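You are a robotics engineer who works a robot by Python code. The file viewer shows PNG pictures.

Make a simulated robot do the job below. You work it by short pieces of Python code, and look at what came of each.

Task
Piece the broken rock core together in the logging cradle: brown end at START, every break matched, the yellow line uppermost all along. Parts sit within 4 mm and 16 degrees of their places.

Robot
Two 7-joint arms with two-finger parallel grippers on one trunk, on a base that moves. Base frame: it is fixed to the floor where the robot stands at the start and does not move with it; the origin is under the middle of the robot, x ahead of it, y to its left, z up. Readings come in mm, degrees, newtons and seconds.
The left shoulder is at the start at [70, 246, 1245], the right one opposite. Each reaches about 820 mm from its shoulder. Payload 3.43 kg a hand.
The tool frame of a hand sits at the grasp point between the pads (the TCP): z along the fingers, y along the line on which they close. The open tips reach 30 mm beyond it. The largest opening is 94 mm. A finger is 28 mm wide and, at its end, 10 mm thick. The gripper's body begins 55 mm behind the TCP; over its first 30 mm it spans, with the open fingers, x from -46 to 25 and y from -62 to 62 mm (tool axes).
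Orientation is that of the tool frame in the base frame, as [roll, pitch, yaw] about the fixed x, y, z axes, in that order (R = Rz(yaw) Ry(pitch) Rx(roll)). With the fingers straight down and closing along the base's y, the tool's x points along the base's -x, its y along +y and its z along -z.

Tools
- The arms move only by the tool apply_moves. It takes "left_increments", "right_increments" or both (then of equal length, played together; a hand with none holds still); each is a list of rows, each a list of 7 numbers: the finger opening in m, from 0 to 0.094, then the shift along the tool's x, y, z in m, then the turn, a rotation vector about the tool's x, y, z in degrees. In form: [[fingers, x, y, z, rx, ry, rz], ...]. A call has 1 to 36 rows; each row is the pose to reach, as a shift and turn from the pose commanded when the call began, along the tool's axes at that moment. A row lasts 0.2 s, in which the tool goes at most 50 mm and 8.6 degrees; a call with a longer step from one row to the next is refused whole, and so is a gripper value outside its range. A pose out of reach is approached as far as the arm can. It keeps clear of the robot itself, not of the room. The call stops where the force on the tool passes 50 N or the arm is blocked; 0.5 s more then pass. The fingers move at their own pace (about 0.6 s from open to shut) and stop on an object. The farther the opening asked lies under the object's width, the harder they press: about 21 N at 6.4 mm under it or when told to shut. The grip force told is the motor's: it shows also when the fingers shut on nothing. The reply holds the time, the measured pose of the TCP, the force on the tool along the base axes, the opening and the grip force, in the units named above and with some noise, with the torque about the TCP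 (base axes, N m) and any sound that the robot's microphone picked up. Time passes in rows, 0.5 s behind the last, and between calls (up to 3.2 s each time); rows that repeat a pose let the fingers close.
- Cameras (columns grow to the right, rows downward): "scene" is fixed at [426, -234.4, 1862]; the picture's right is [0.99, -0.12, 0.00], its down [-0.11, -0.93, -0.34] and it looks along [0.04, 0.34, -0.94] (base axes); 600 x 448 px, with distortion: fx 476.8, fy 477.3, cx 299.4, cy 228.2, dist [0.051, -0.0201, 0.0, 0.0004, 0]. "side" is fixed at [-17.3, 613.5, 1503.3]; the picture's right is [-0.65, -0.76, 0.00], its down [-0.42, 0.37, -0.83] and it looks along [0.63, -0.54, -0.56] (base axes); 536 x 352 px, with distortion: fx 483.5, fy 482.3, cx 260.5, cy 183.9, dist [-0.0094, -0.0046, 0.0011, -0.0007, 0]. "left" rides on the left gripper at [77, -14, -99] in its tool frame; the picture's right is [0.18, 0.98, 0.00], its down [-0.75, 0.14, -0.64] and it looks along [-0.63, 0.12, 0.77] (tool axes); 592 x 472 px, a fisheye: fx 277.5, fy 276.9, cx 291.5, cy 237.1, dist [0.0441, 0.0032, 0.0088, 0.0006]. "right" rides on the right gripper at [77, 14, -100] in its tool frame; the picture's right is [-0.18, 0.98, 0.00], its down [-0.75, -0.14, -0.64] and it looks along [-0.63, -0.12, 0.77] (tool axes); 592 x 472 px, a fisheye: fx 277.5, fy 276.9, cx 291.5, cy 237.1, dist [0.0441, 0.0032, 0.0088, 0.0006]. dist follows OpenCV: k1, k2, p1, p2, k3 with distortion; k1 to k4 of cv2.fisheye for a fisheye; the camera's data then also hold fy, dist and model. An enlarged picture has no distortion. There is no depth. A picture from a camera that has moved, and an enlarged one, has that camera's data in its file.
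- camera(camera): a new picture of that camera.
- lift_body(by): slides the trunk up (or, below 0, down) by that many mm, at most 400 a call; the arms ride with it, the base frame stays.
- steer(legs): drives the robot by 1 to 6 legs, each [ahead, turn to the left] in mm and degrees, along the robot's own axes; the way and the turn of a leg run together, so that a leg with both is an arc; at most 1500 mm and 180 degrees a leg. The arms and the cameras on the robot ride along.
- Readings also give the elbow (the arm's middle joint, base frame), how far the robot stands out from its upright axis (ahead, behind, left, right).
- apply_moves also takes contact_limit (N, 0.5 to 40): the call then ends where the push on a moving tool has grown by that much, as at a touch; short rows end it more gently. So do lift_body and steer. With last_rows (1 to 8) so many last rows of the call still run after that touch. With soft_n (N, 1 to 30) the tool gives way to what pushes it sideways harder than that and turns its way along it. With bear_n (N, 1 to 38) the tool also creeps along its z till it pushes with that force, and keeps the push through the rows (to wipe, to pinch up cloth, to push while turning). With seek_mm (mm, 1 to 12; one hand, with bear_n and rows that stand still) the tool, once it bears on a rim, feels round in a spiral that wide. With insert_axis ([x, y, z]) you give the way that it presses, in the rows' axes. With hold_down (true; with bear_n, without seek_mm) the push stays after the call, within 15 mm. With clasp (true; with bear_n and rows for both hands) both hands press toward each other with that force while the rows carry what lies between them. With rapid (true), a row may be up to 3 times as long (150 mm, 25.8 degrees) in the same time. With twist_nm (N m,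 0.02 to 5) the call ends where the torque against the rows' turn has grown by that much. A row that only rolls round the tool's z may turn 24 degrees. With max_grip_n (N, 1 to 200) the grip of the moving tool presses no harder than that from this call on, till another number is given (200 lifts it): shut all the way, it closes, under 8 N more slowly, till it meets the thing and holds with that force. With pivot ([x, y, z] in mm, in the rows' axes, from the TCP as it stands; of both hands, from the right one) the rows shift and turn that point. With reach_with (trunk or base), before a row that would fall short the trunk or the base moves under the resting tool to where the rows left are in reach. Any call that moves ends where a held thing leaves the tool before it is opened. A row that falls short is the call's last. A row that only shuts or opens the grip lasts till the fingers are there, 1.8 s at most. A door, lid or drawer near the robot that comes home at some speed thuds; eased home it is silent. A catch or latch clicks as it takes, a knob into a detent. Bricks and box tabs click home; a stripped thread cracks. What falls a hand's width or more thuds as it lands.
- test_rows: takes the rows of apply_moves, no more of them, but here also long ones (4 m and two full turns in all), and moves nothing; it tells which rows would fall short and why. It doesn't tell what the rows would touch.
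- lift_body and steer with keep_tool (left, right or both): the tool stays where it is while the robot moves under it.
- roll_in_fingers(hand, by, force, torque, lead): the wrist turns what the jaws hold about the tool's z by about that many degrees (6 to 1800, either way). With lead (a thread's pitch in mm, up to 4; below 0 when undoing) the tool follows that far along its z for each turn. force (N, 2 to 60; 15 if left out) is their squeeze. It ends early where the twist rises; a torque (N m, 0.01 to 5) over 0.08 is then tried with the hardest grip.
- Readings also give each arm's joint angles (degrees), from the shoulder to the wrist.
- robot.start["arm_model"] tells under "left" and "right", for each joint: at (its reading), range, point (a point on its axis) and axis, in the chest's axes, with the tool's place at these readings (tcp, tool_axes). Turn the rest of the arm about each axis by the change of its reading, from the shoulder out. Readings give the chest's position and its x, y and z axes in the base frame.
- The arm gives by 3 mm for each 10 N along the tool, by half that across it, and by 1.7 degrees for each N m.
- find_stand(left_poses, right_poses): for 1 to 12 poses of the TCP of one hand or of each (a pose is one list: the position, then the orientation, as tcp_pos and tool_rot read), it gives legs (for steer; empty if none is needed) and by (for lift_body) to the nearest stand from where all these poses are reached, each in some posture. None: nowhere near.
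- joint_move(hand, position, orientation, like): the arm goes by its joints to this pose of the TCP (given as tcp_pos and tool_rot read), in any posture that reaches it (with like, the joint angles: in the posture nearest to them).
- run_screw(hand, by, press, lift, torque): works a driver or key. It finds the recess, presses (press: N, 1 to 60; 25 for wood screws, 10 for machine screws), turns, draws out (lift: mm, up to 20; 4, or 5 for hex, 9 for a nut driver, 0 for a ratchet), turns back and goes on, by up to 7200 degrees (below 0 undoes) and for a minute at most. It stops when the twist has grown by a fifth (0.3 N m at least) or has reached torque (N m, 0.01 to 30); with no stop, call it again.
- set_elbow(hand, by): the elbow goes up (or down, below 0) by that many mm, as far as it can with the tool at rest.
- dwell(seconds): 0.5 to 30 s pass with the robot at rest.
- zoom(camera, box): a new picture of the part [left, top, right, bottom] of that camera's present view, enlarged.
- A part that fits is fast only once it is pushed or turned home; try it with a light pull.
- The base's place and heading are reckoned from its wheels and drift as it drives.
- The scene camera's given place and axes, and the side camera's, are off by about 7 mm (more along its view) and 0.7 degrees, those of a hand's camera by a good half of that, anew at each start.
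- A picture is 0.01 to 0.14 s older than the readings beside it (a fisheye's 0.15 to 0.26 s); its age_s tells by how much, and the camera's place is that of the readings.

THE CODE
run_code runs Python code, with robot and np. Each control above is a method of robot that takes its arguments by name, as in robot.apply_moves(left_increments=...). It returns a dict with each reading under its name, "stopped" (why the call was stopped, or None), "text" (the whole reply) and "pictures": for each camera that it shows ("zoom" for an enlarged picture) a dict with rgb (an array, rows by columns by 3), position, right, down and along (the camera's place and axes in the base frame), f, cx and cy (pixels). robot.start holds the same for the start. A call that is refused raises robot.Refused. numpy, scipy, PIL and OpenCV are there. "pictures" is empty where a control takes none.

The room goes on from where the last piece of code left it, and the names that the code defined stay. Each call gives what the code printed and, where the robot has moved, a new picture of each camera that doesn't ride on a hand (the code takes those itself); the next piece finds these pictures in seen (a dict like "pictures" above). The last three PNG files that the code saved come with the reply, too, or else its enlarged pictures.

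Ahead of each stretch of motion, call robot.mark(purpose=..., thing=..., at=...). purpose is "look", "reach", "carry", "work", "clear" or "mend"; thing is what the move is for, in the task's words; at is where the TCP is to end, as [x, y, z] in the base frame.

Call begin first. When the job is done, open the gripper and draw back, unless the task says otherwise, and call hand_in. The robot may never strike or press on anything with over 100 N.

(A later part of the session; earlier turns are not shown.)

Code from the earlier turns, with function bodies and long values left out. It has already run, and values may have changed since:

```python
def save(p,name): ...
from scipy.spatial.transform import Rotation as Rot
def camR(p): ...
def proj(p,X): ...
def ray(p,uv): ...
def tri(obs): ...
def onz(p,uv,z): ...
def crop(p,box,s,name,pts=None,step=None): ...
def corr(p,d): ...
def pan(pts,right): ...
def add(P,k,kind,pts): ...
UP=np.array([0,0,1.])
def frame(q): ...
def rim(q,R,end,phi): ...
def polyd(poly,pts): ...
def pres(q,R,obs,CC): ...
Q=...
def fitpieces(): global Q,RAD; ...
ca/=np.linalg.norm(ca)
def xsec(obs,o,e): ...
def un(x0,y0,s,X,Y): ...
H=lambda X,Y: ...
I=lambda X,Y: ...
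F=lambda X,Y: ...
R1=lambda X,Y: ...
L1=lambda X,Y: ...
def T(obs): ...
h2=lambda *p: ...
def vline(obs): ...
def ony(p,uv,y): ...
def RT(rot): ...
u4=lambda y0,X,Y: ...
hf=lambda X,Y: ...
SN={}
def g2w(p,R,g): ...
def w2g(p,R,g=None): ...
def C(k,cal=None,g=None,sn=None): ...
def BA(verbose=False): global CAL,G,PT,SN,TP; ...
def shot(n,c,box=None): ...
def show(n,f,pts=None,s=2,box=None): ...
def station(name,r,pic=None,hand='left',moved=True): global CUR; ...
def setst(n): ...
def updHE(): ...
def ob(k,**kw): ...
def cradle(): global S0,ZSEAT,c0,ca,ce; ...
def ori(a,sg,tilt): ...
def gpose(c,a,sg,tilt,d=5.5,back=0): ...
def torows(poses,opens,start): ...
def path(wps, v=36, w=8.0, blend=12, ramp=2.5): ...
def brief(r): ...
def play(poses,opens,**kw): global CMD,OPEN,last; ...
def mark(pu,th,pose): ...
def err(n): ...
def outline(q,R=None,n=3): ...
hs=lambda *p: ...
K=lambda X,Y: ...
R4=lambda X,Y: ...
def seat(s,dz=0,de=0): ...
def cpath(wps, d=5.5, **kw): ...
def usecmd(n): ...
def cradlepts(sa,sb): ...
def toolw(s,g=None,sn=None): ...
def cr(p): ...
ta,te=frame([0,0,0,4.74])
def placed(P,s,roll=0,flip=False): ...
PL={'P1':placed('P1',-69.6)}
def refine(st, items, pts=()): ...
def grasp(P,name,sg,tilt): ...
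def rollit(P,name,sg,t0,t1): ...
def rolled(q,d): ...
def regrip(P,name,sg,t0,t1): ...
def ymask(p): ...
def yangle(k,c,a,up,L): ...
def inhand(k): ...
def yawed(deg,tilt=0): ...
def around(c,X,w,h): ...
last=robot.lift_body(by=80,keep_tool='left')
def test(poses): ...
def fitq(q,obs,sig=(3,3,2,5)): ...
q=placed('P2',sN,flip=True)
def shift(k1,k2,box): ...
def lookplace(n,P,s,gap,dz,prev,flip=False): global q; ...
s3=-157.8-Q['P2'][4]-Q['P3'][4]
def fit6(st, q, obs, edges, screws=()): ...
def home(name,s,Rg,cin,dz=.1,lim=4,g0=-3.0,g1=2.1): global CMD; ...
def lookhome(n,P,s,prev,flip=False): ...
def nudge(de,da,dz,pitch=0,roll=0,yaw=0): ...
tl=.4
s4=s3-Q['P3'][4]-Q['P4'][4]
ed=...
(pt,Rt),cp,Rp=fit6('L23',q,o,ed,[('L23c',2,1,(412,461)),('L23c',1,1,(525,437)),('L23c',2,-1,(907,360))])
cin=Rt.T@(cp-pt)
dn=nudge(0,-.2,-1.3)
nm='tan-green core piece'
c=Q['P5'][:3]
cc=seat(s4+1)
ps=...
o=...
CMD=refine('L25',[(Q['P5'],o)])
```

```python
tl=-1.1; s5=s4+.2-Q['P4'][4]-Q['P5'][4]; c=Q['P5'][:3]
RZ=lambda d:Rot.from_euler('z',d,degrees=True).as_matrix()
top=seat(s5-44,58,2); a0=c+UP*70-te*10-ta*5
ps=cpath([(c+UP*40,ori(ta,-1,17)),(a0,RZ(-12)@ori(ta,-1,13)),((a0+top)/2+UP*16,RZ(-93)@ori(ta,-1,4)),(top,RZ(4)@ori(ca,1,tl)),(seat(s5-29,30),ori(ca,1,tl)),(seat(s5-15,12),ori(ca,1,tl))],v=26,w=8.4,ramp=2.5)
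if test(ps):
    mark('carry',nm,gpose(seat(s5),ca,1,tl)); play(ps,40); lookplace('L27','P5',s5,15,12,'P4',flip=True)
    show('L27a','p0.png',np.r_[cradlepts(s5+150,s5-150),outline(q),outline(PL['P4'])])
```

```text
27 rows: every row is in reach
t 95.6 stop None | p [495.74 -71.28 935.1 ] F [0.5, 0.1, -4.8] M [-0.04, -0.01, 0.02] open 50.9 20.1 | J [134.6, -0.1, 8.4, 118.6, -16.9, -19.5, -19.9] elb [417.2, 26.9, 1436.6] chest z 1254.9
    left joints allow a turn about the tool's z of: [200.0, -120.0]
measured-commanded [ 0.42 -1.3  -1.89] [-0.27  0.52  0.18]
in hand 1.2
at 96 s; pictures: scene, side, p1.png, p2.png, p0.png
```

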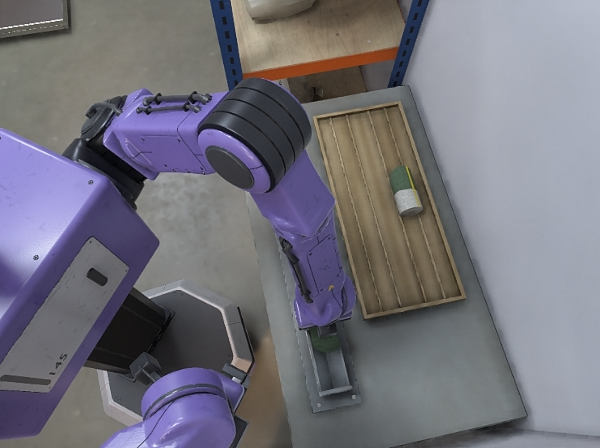

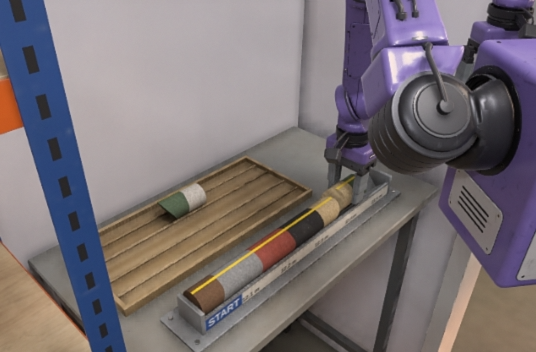

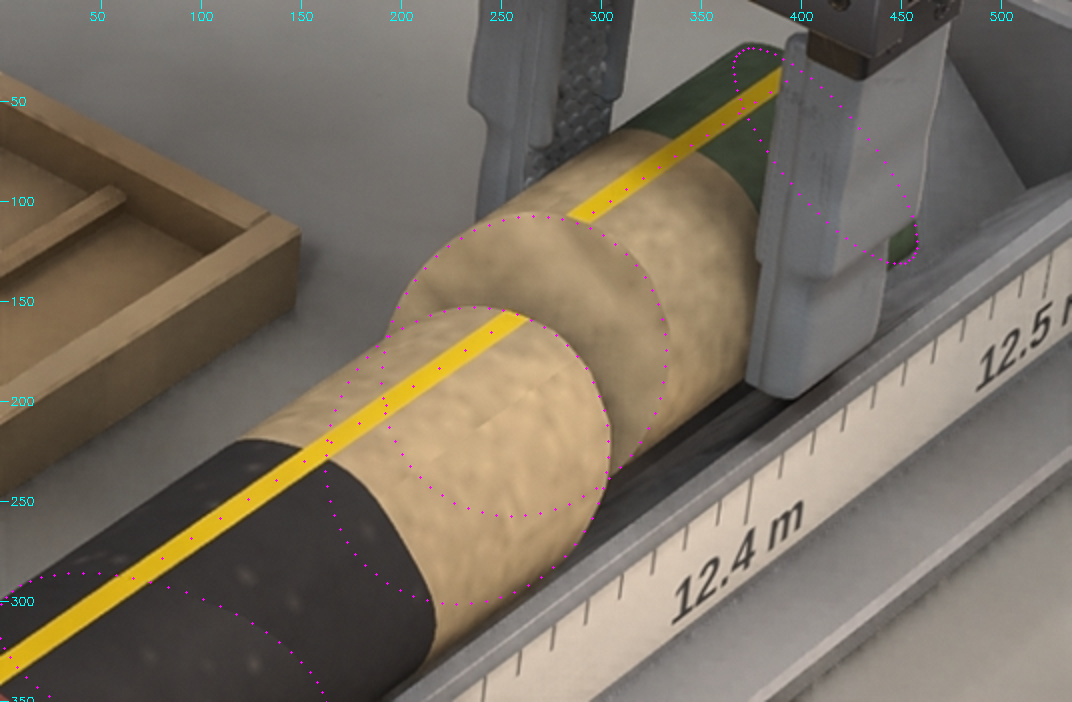

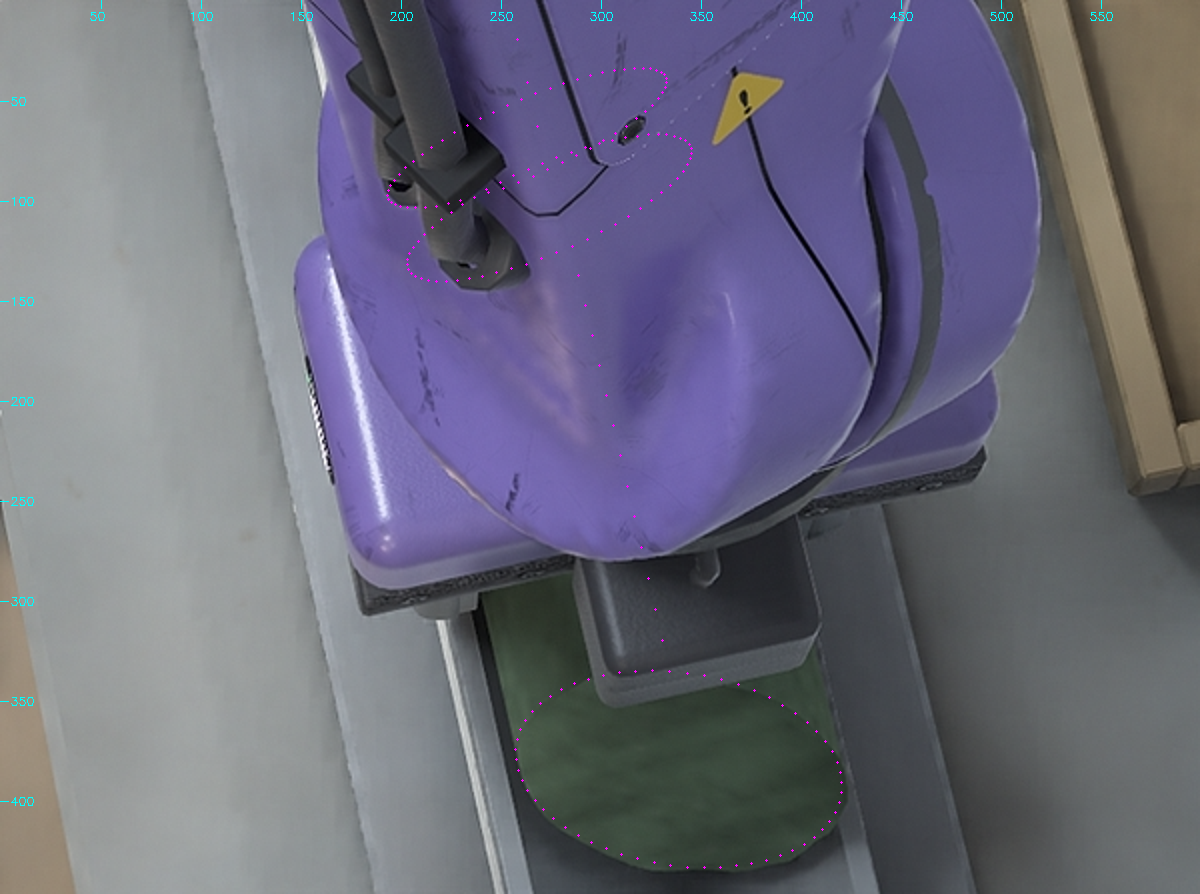

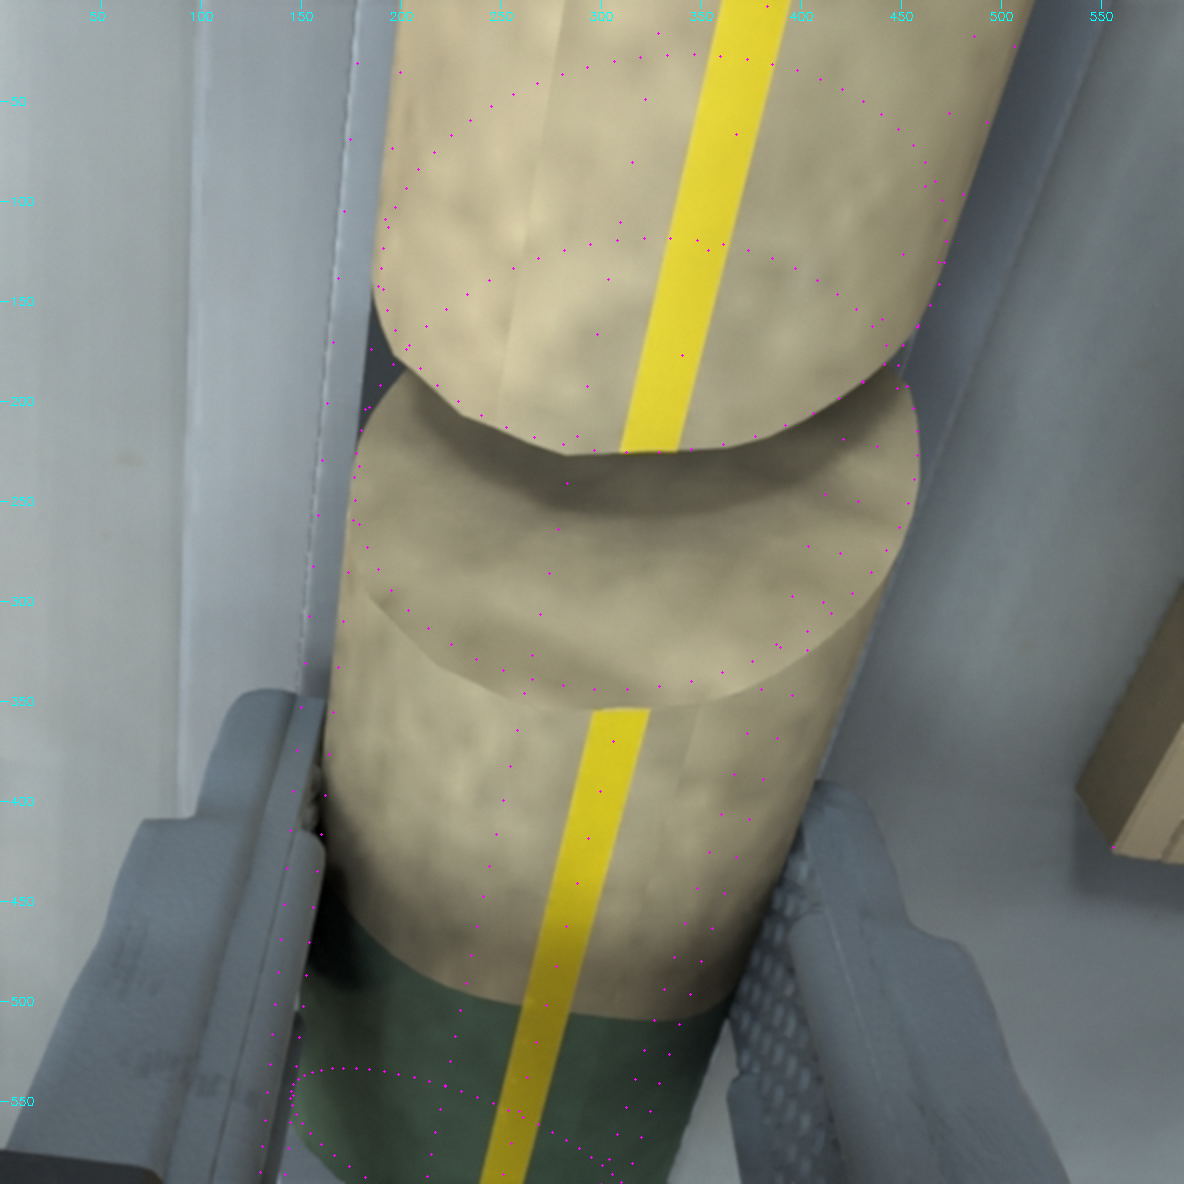

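```python
o=[('L27a','A',hs((400,378),(360,440),(349,520),(372,600),(440,667),(540,708),(740,692),(830,638),(895,560),(920,460),(906,388))),('L27a','yA',hs((621,709))),('L27a','sil',hs((340,600),(328,700),(880,605),(818,775),(670,1175))),
('L27s','yA',hs((578,217))),('L27s','A',hs((395,315),(430,257),(500,215),(630,255),(668,345),(655,415))),('L27s','sil',hs((480,218),(615,131),(735,47),(640,455),(745,381))),('L27s','B',hs((750,42),(780,46),(916,240))),
('L27c','B',hs((522,800),(570,845),(660,869),(740,870),(810,850),(846,795))),('L27c','sil',hs((484,605),(516,770),(820,665),(843,760)))]
ed=[('L27a',-29.5,890.2,hs((360,10),(301,670))),('L27a',-25.55,889.9,hs((370,310),(358,420)))]
print(refine('L27',[(PL['P4'],[('L27a','yB',hs((648,452))),('L27a','sil',hs((397,10),(371,280),(1032,10),(945,270))),('L27a','B',hs((393,355),(460,413),(566,455),(730,447),(830,403),(900,347)))])],ed)[0])
sn0=SN['L27'].copy()
(pt,Rt),cp,Rp=fit6('L27',q,o,ed)
cin=Rt.T@(cp-pt); print(cin,[yangle('L27'+k,cp,ca,UP,25) for k in 'as'])
if np.abs(cin-[0,0,24.5]).max()<2.5 and np.abs(cp-q[:3]).max()<2.5:
    CMD=(pt,Rt); home(nm,s5,ori(ca,1,tl),cin,dz=-.2,lim=4,g0=-4,g1=1.4); lookhome('L28','P5',s5,'P4',flip=True)
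    station('L28',last); usecmd('L28'); shot('L28a','left',[215,60,395,270]); show('L28a','p1.png')
```

```text
tool correction [ 0.46  0.33 -0.67 -0.03  0.04 -0.  ] rms 0.5300567049028391
[494.5  -69.73 937.32]
tool [ 0.35  0.22 -1.7  -0.04  0.03  0.03] piece e,a,z [ 0.31 -1.1   0.89] pitch,roll,yaw [-0.43 -0.52  0.03] rms 0.7669445913010466
[-1.28 -0.   21.9 ] [-0.9, 0.2]
at 96 s; pictures: none, as the robot has not moved
```

```python
CMD=(pt+UP*.2,Rt); home(nm,s5,ori(ca,1,tl+.2),cin,dz=-.2,lim=4,g0=-4,g1=1.4); lookhome('L28','P5',s5,'P4',flip=True)
station('L28',last); usecmd('L28'); shot('L28a','left',[215,60,395,270]); show('L28a','p1.png')
```

```text
5 rows: every row is in reach
t 96.9 stop None | p [493.73 -59.1  923.7 ] F [-1.3, -0.7, -1.5] M [-0.06, 0.01, -0.02] open 50.9 21.3 | J [132.9, 0.0, 6.9, 119.3, -18.3, -16.5, -21.0] elb [423.6, 21.8, 1431.4] chest z 1255.0
    left joints allow a turn about the tool's z of: [200.0, -150.0]
t 99.4 stop stopped in row 9 (left hand): the force on the tool changed by as much as was asked; the commanded pose now lies on the row's line, as far along as the tool got | p [493.91 -56.6  924.1 ] F [-1.1, -1.2, -2.4] M [0.04, 0.05, 0.0] open 50.9 21.3 | J [133.1, 0.3, 6.5, 119.9, -18.6, -16.0, -21.3] elb [423.1, 21.9, 1428.7] chest z 1255.0
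    left joints allow a turn about the tool's z of: [200.0, -150.0]
    stopped in row 9 (left hand): the force on the tool changed by as much as was asked; the commanded pose now lies on the row's line, as far along as the tool got
touch at 8.881784197001252e-16
rolls [-0.2, 1.6, None, None]
at 99 s; pictures: scene, side, p0.png, p2.png, p1.png
```

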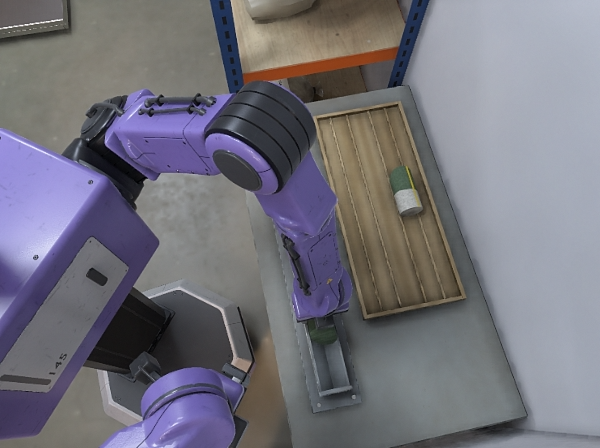

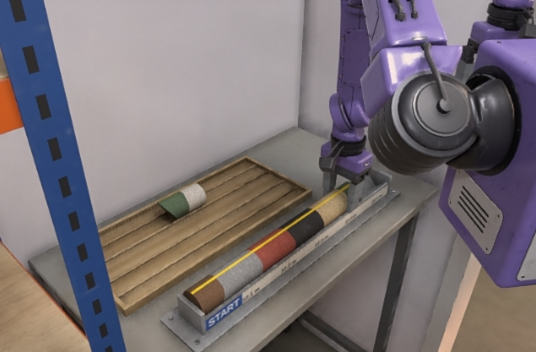

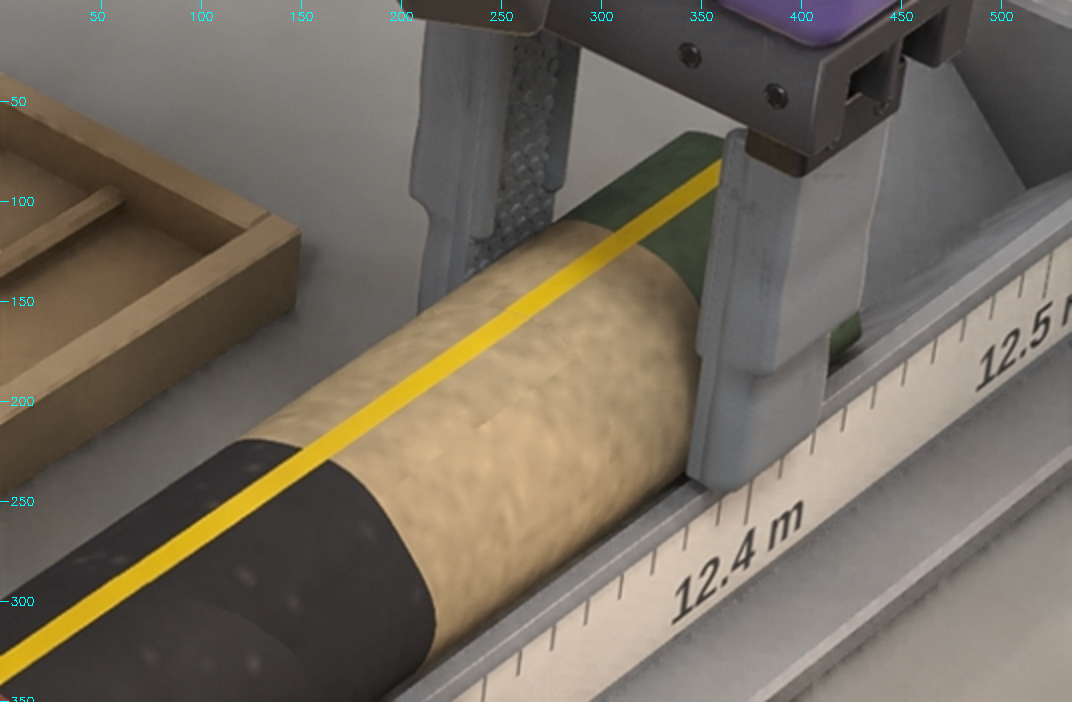

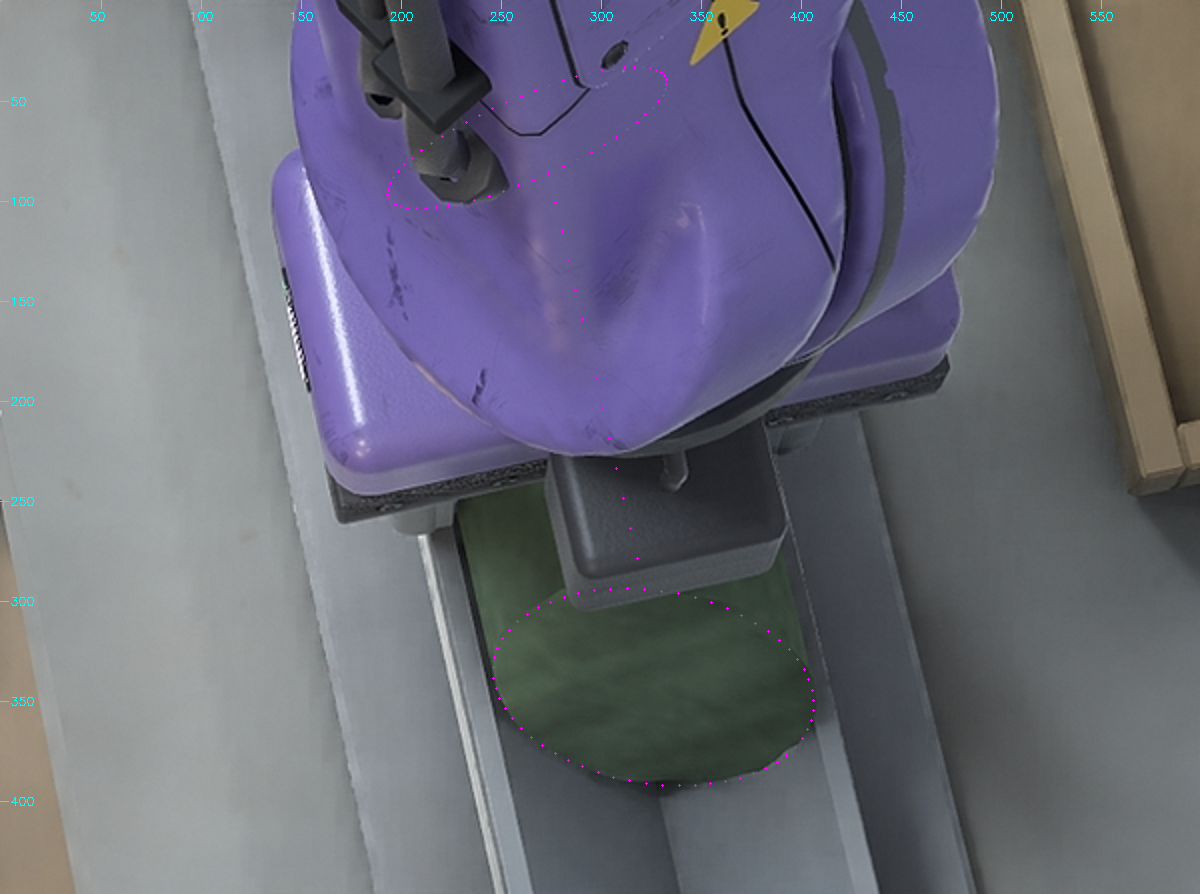

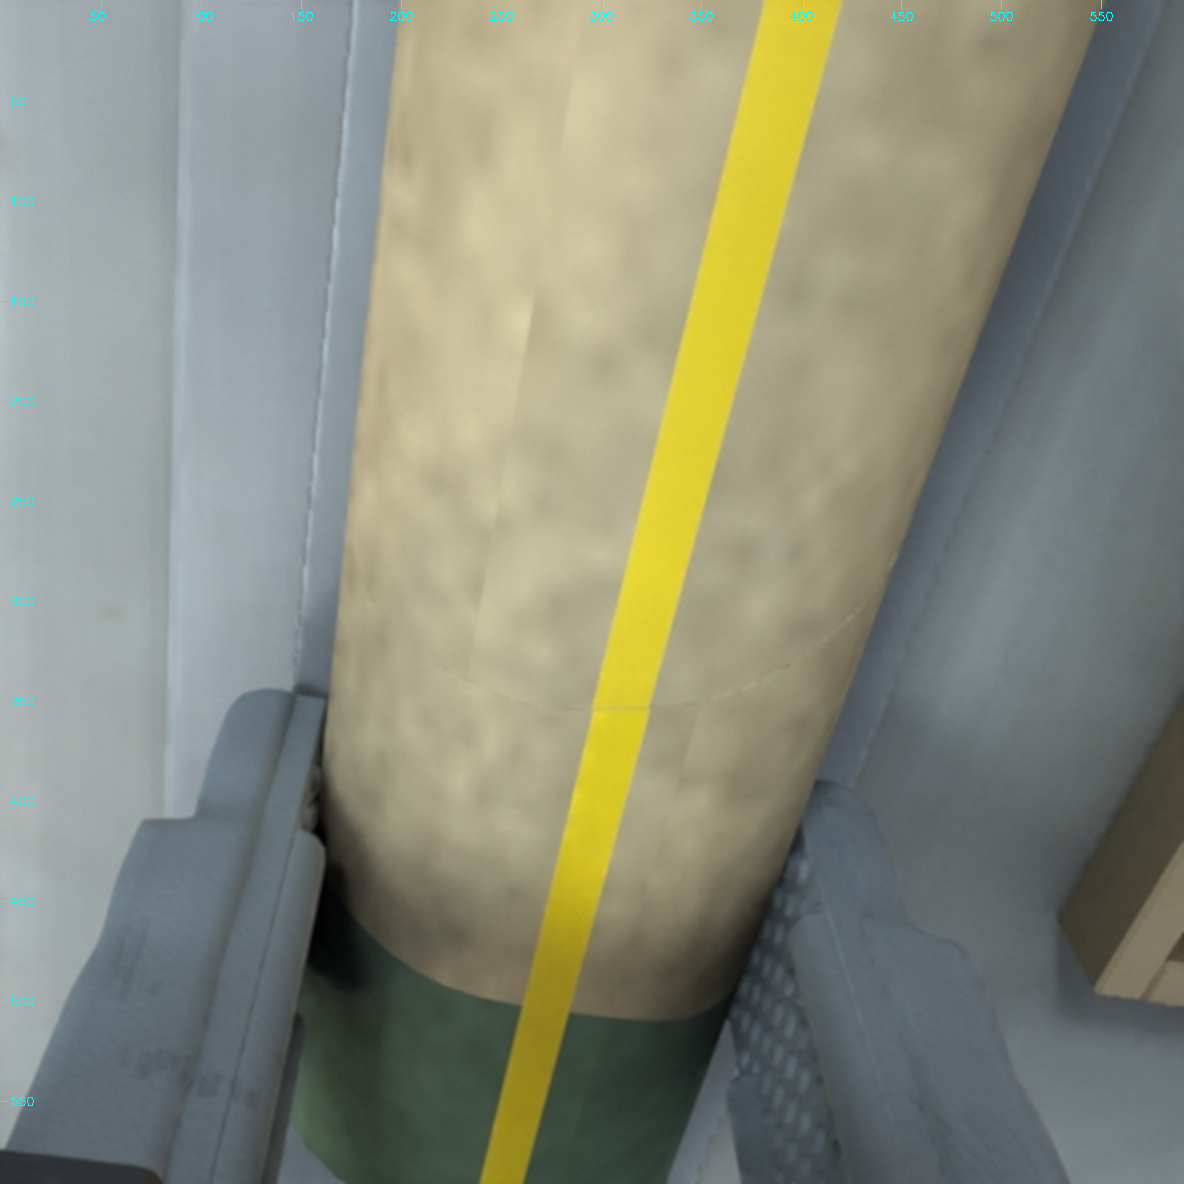

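```python
dn=nudge(-.15,.1,-.6); mark('clear',nm,dn); play([dn,dn,dn],[40,40,64])
PL['P5']=placed('P5',s5,flip=True)
CMD=nudge(0,0,1.0)
nm='green-white core piece'; c=Q['P6'][:3]; cc=seat(s5+1)
ps=path([CMD,gpose(cc,ca,1,0,back=62),gpose(c-te*10-ta*10,ta,1,2,back=85),gpose(c,ta,1,4,back=42)],v=42,blend=18)
if test(ps):
    mark('reach',nm,gpose(c,ta,1,4)); play(ps,60)
    station('L29',last); err('L29'); usecmd('L29')
    shot('L29a','left',[220,80,380,250]); show('L29a','p0.png',outline(Q['P6']))
    shot('L29c','scene',around('scene',seat(s5-75,10),130,97)); s6=s5-Q['P5'][4]-Q['P6'][4]; show('L29c','p1.png',np.r_[outline(PL['P5']),outline(placed('P6',s6))])
    print('rolls',yangle('L29c',PL['P5'][:3],ca,UP,30),'end at',s6-Q['P6'][4])
```

```text
t 100.2 stop None | p [494.1 -55.7 922.9] F [-0.1, 0.5, 0.1] M [0.0, -0.02, 0.02] open 64.0 0.1 | J [132.9, 0.3, 6.5, 119.8, -18.9, -15.9, -21.6] elb [426.1, 29.5, 1431.5] chest z 1255.0
    left_mean force: [-0.65, -0.1, -0.74]
    right_mean force: [0.18, -0.18, -0.13]
    left joints allow a turn about the tool's z of: [200.0, -150.0]
13 rows: every row is in reach
t 103.3 stop None | p [731.02 187.45 945.7 ] F [0.0, -0.3, 0.2] M [0.01, 0.04, -0.03] open 59.8 0.2 | J [127.2, 46.4, -4.0, 75.9, -14.3, -58.2, -56.4] elb [493.3, 233.8, 1348.7] chest z 1255.0
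    left joints allow a turn about the tool's z of: [140.0, -270.0]
measured-commanded [ 2.33 -0.67 -3.38] [-0.33  0.44  0.14]
rolls -0.5 end at -558.0050468416667
at 103 s; pictures: scene, side, p0.png, p1.png
```

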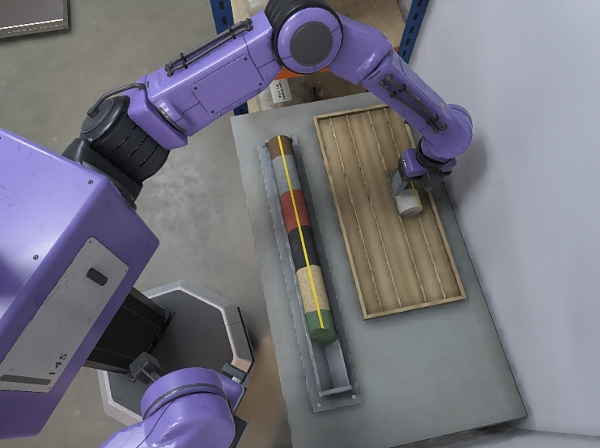

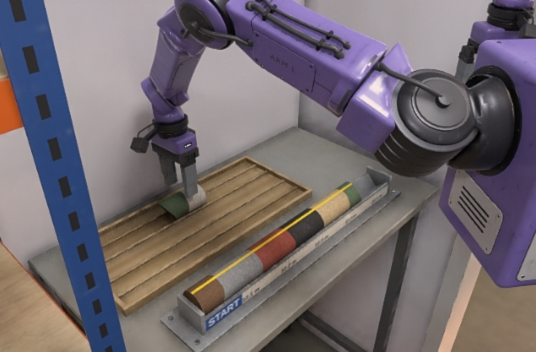

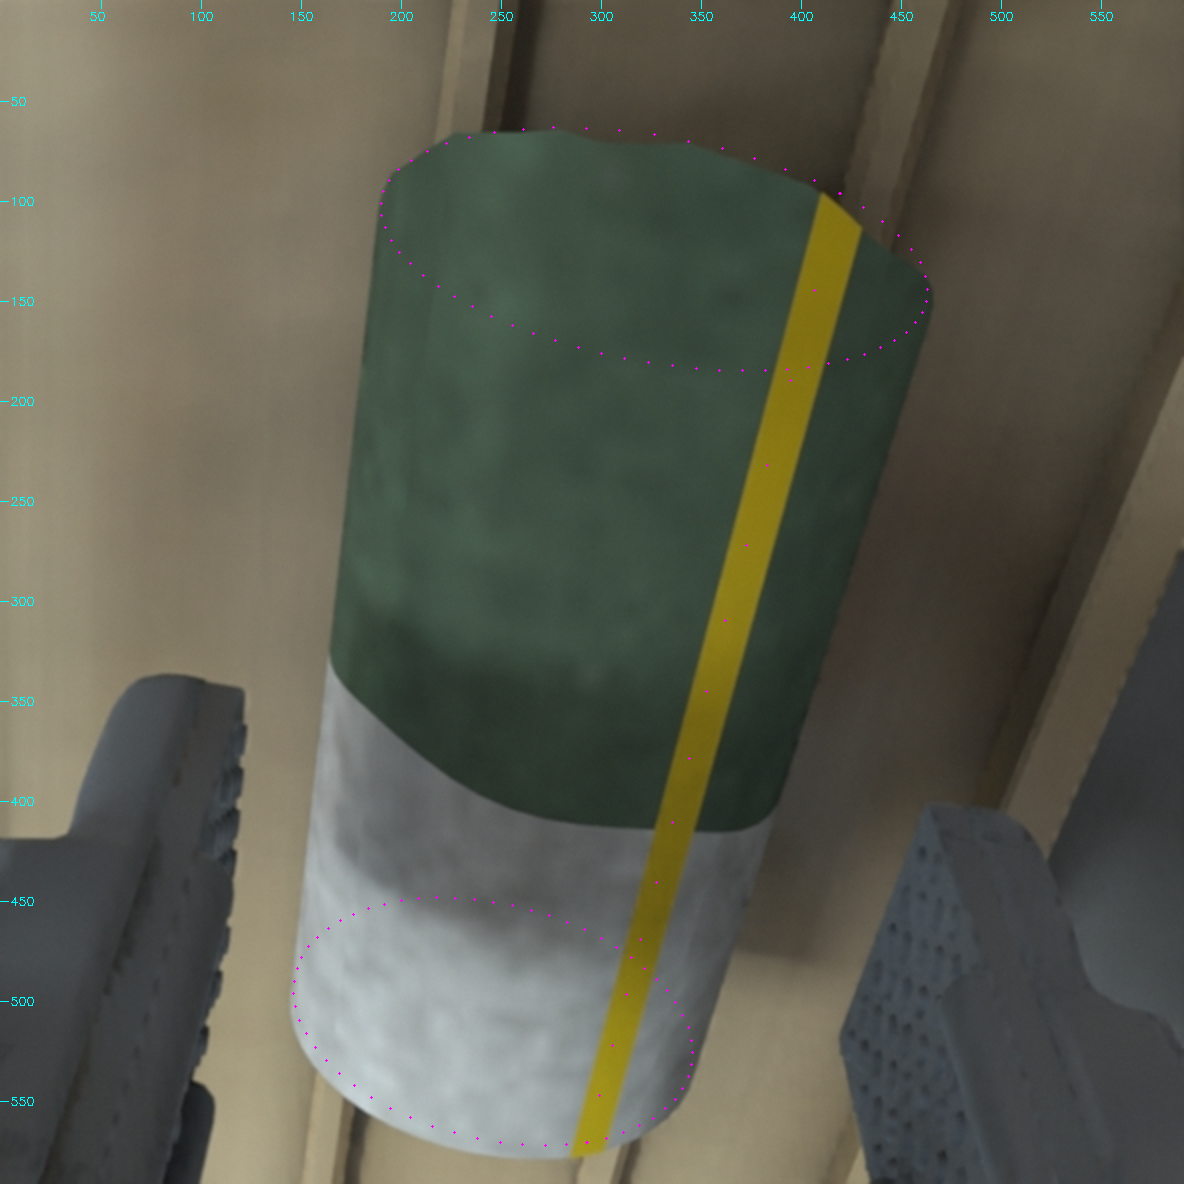

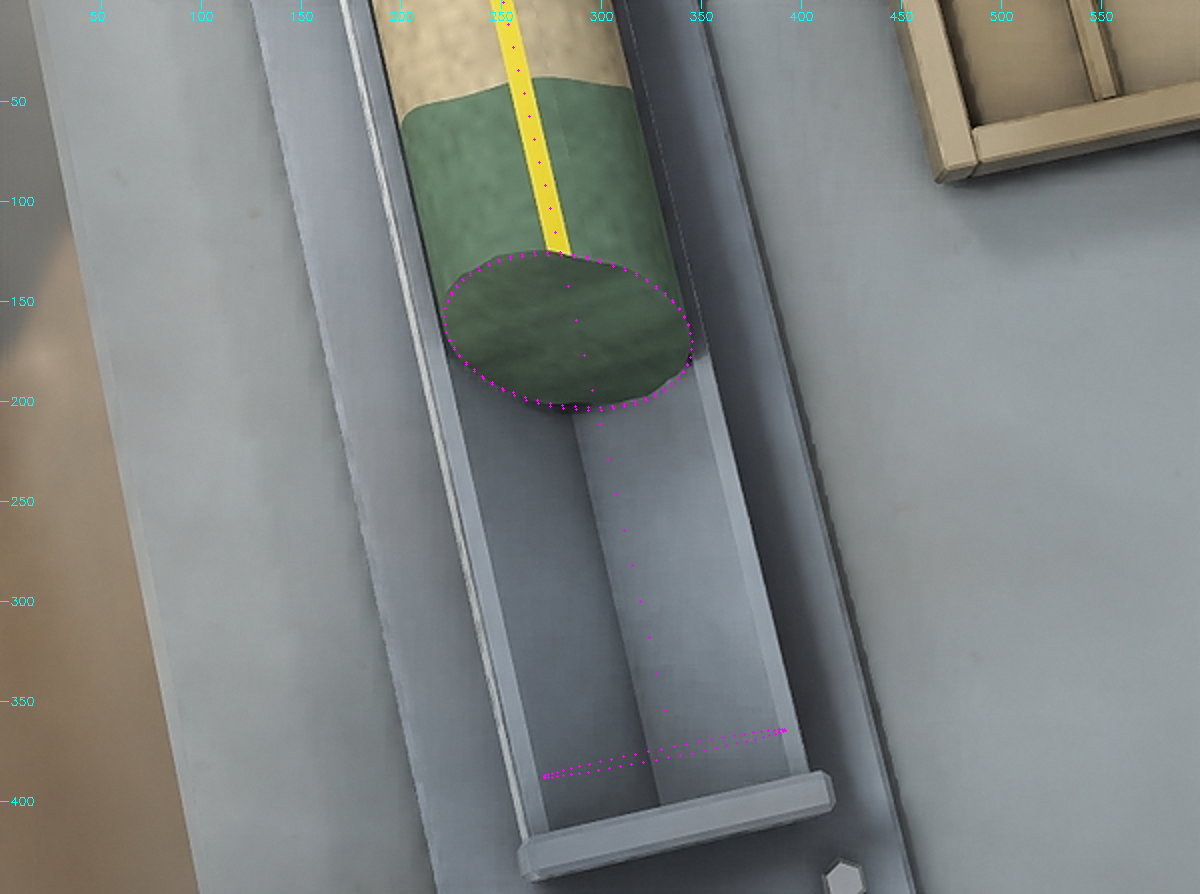

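```python
CMD=(CMD[0]+[0,0,-1.5],CMD[1]); usecmd('L29')
o=[('L29a','A',hs((383,195),(400,168),(455,134),(555,130),(610,141),(690,144),(780,174),(905,260),(933,295))),('L29a','sil',hs((376,250),(329,660),(292,990),(925,340),(772,820),(705,1045))),('L29a','yA',hs((842,210))),('L29a','yB',hs((587,1153))),('L29a','B',hs((298,1050),(350,1107),(430,1145),(520,1159),(650,1133),(688,1095)))]
CMD=refine('L29',[(Q['P6'],o)])
if np.abs(SN['L29'][:3]).max()<1.5 and grasp('P6',nm,1,4) and rollit('P6',nm,1,4,-20):
    Q['P6']=rolled(Q['P6'],-24)
    if regrip('P6',nm,1,-20,4): print('held')
station('L30',last); err('L30'); usecmd('L30')
shot('L30a','left',[215,60,395,270]); show('L30a','p0.png',outline(Q['P6'])); print(inhand('L30a'))
```

```text
tool correction [-0.13  0.08 -1.04  0.01  0.04  0.02] rms 0.7352526538805111
t 105.3 stop None | p [727.63 186.42 905.9 ] F [0.2, 0.5, -0.4] M [-0.05, 0.02, 0.02] open 51.0 21.2 | J [119.6, 46.6, -0.8, 73.5, -14.6, -53.8, -58.3] elb [505.0, 227.3, 1326.4] chest z 1255.3
    left_mean force: [0.1, 0.66, 0.09]
    right_mean force: [-0.13, 0.01, 0.16]
    left joints allow a turn about the tool's z of: [130.0, -270.0]
t 107.4 stop None | p [716.03 186.32 905.9 ] F [0.3, -0.9, -2.8] M [0.0, 0.02, -0.01] open 51.0 21.1 | J [127.9, 32.5, -19.5, 97.8, -33.6, -5.1, -54.2] elb [496.0, 177.5, 1380.1] chest z 1255.2
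    left joints allow a turn about the tool's z of: [160.0, -320.0]
t 109.9 stop None | p [727.72 187.02 906.8 ] F [-0.7, 0.1, 0.6] M [0.03, 0.04, 0.0] open 51.0 20.9 | J [120.0, 48.1, 0.7, 73.8, -17.4, -54.4, -56.6] elb [503.0, 233.0, 1323.0] chest z 1254.0
    left_mean force: [-0.21, -0.36, 0.21]
    right_mean force: [-0.1, -0.01, -0.1]
    left joints allow a turn about the tool's z of: [130.0, -270.0]
held
measured-commanded [-0.08 -0.48 -0.82] [-0.35  0.29  0.29]
0.6
at 110 s; pictures: scene, side, p0.png
```

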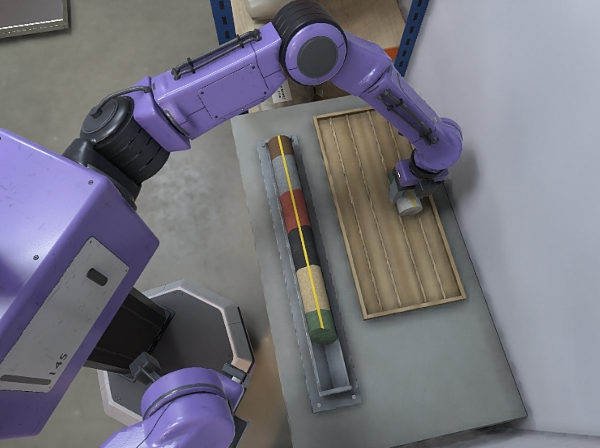

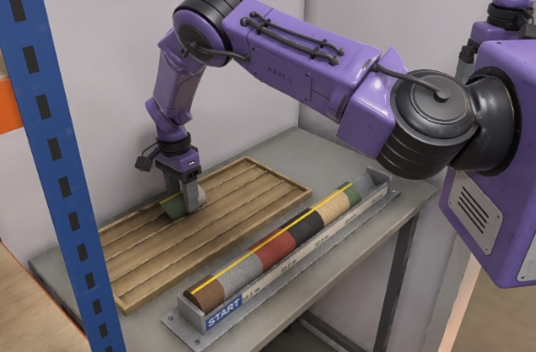

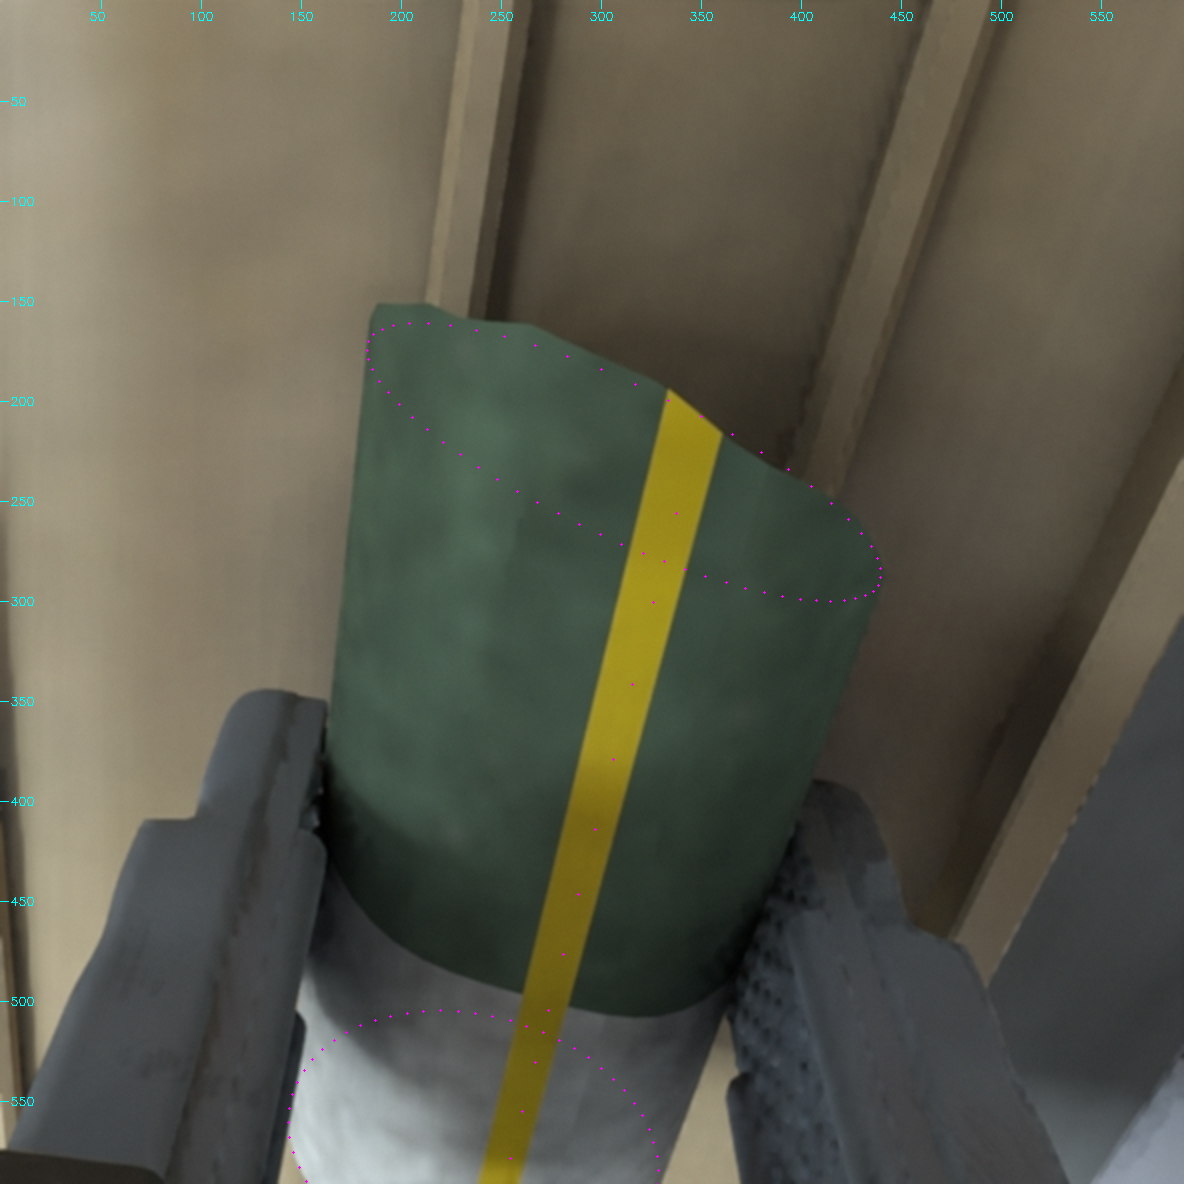

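```python
tl=-.7; c=Q['P6'][:3]
ps=cpath([(c+UP*36,ori(ta,1,3)),(c+UP*72-te*28-ta*32,ori(ta,1,2)),(seat(s6-1,68,6),ori(ca,1,tl)),(seat(s6-2,40),ori(ca,1,tl)),(seat(s6-2,15),ori(ca,1,tl))],v=36,ramp=3.5)
if test(ps):
    mark('carry',nm,gpose(seat(s6),ca,1,tl)); play(ps,40); lookplace('L31','P6',s6,2,15,'P5')
    show('L31a','p0.png',np.r_[cradlepts(s6+150,s6-50),outline(q),outline(PL['P5'])])
```

```text
18 rows: every row is in reach
t 114.0 stop None | p [ 503.42 -150.02  942.7 ] F [-0.7, -0.5, -3.2] M [-0.01, -0.01, -0.02] open 51.1 21.1 | J [130.2, -4.0, 15.1, 105.5, -13.1, -30.4, -12.8] elb [414.1, 1.1, 1417.8] chest z 1255.6
    left joints allow a turn about the tool's z of: [210.0, -80.0]
measured-commanded [ 0.61 -1.03  2.99] [-0.42  0.31 -0.28]
in hand 0.5
at 114 s; pictures: scene, side, p1.png, p2.png, p0.png
```

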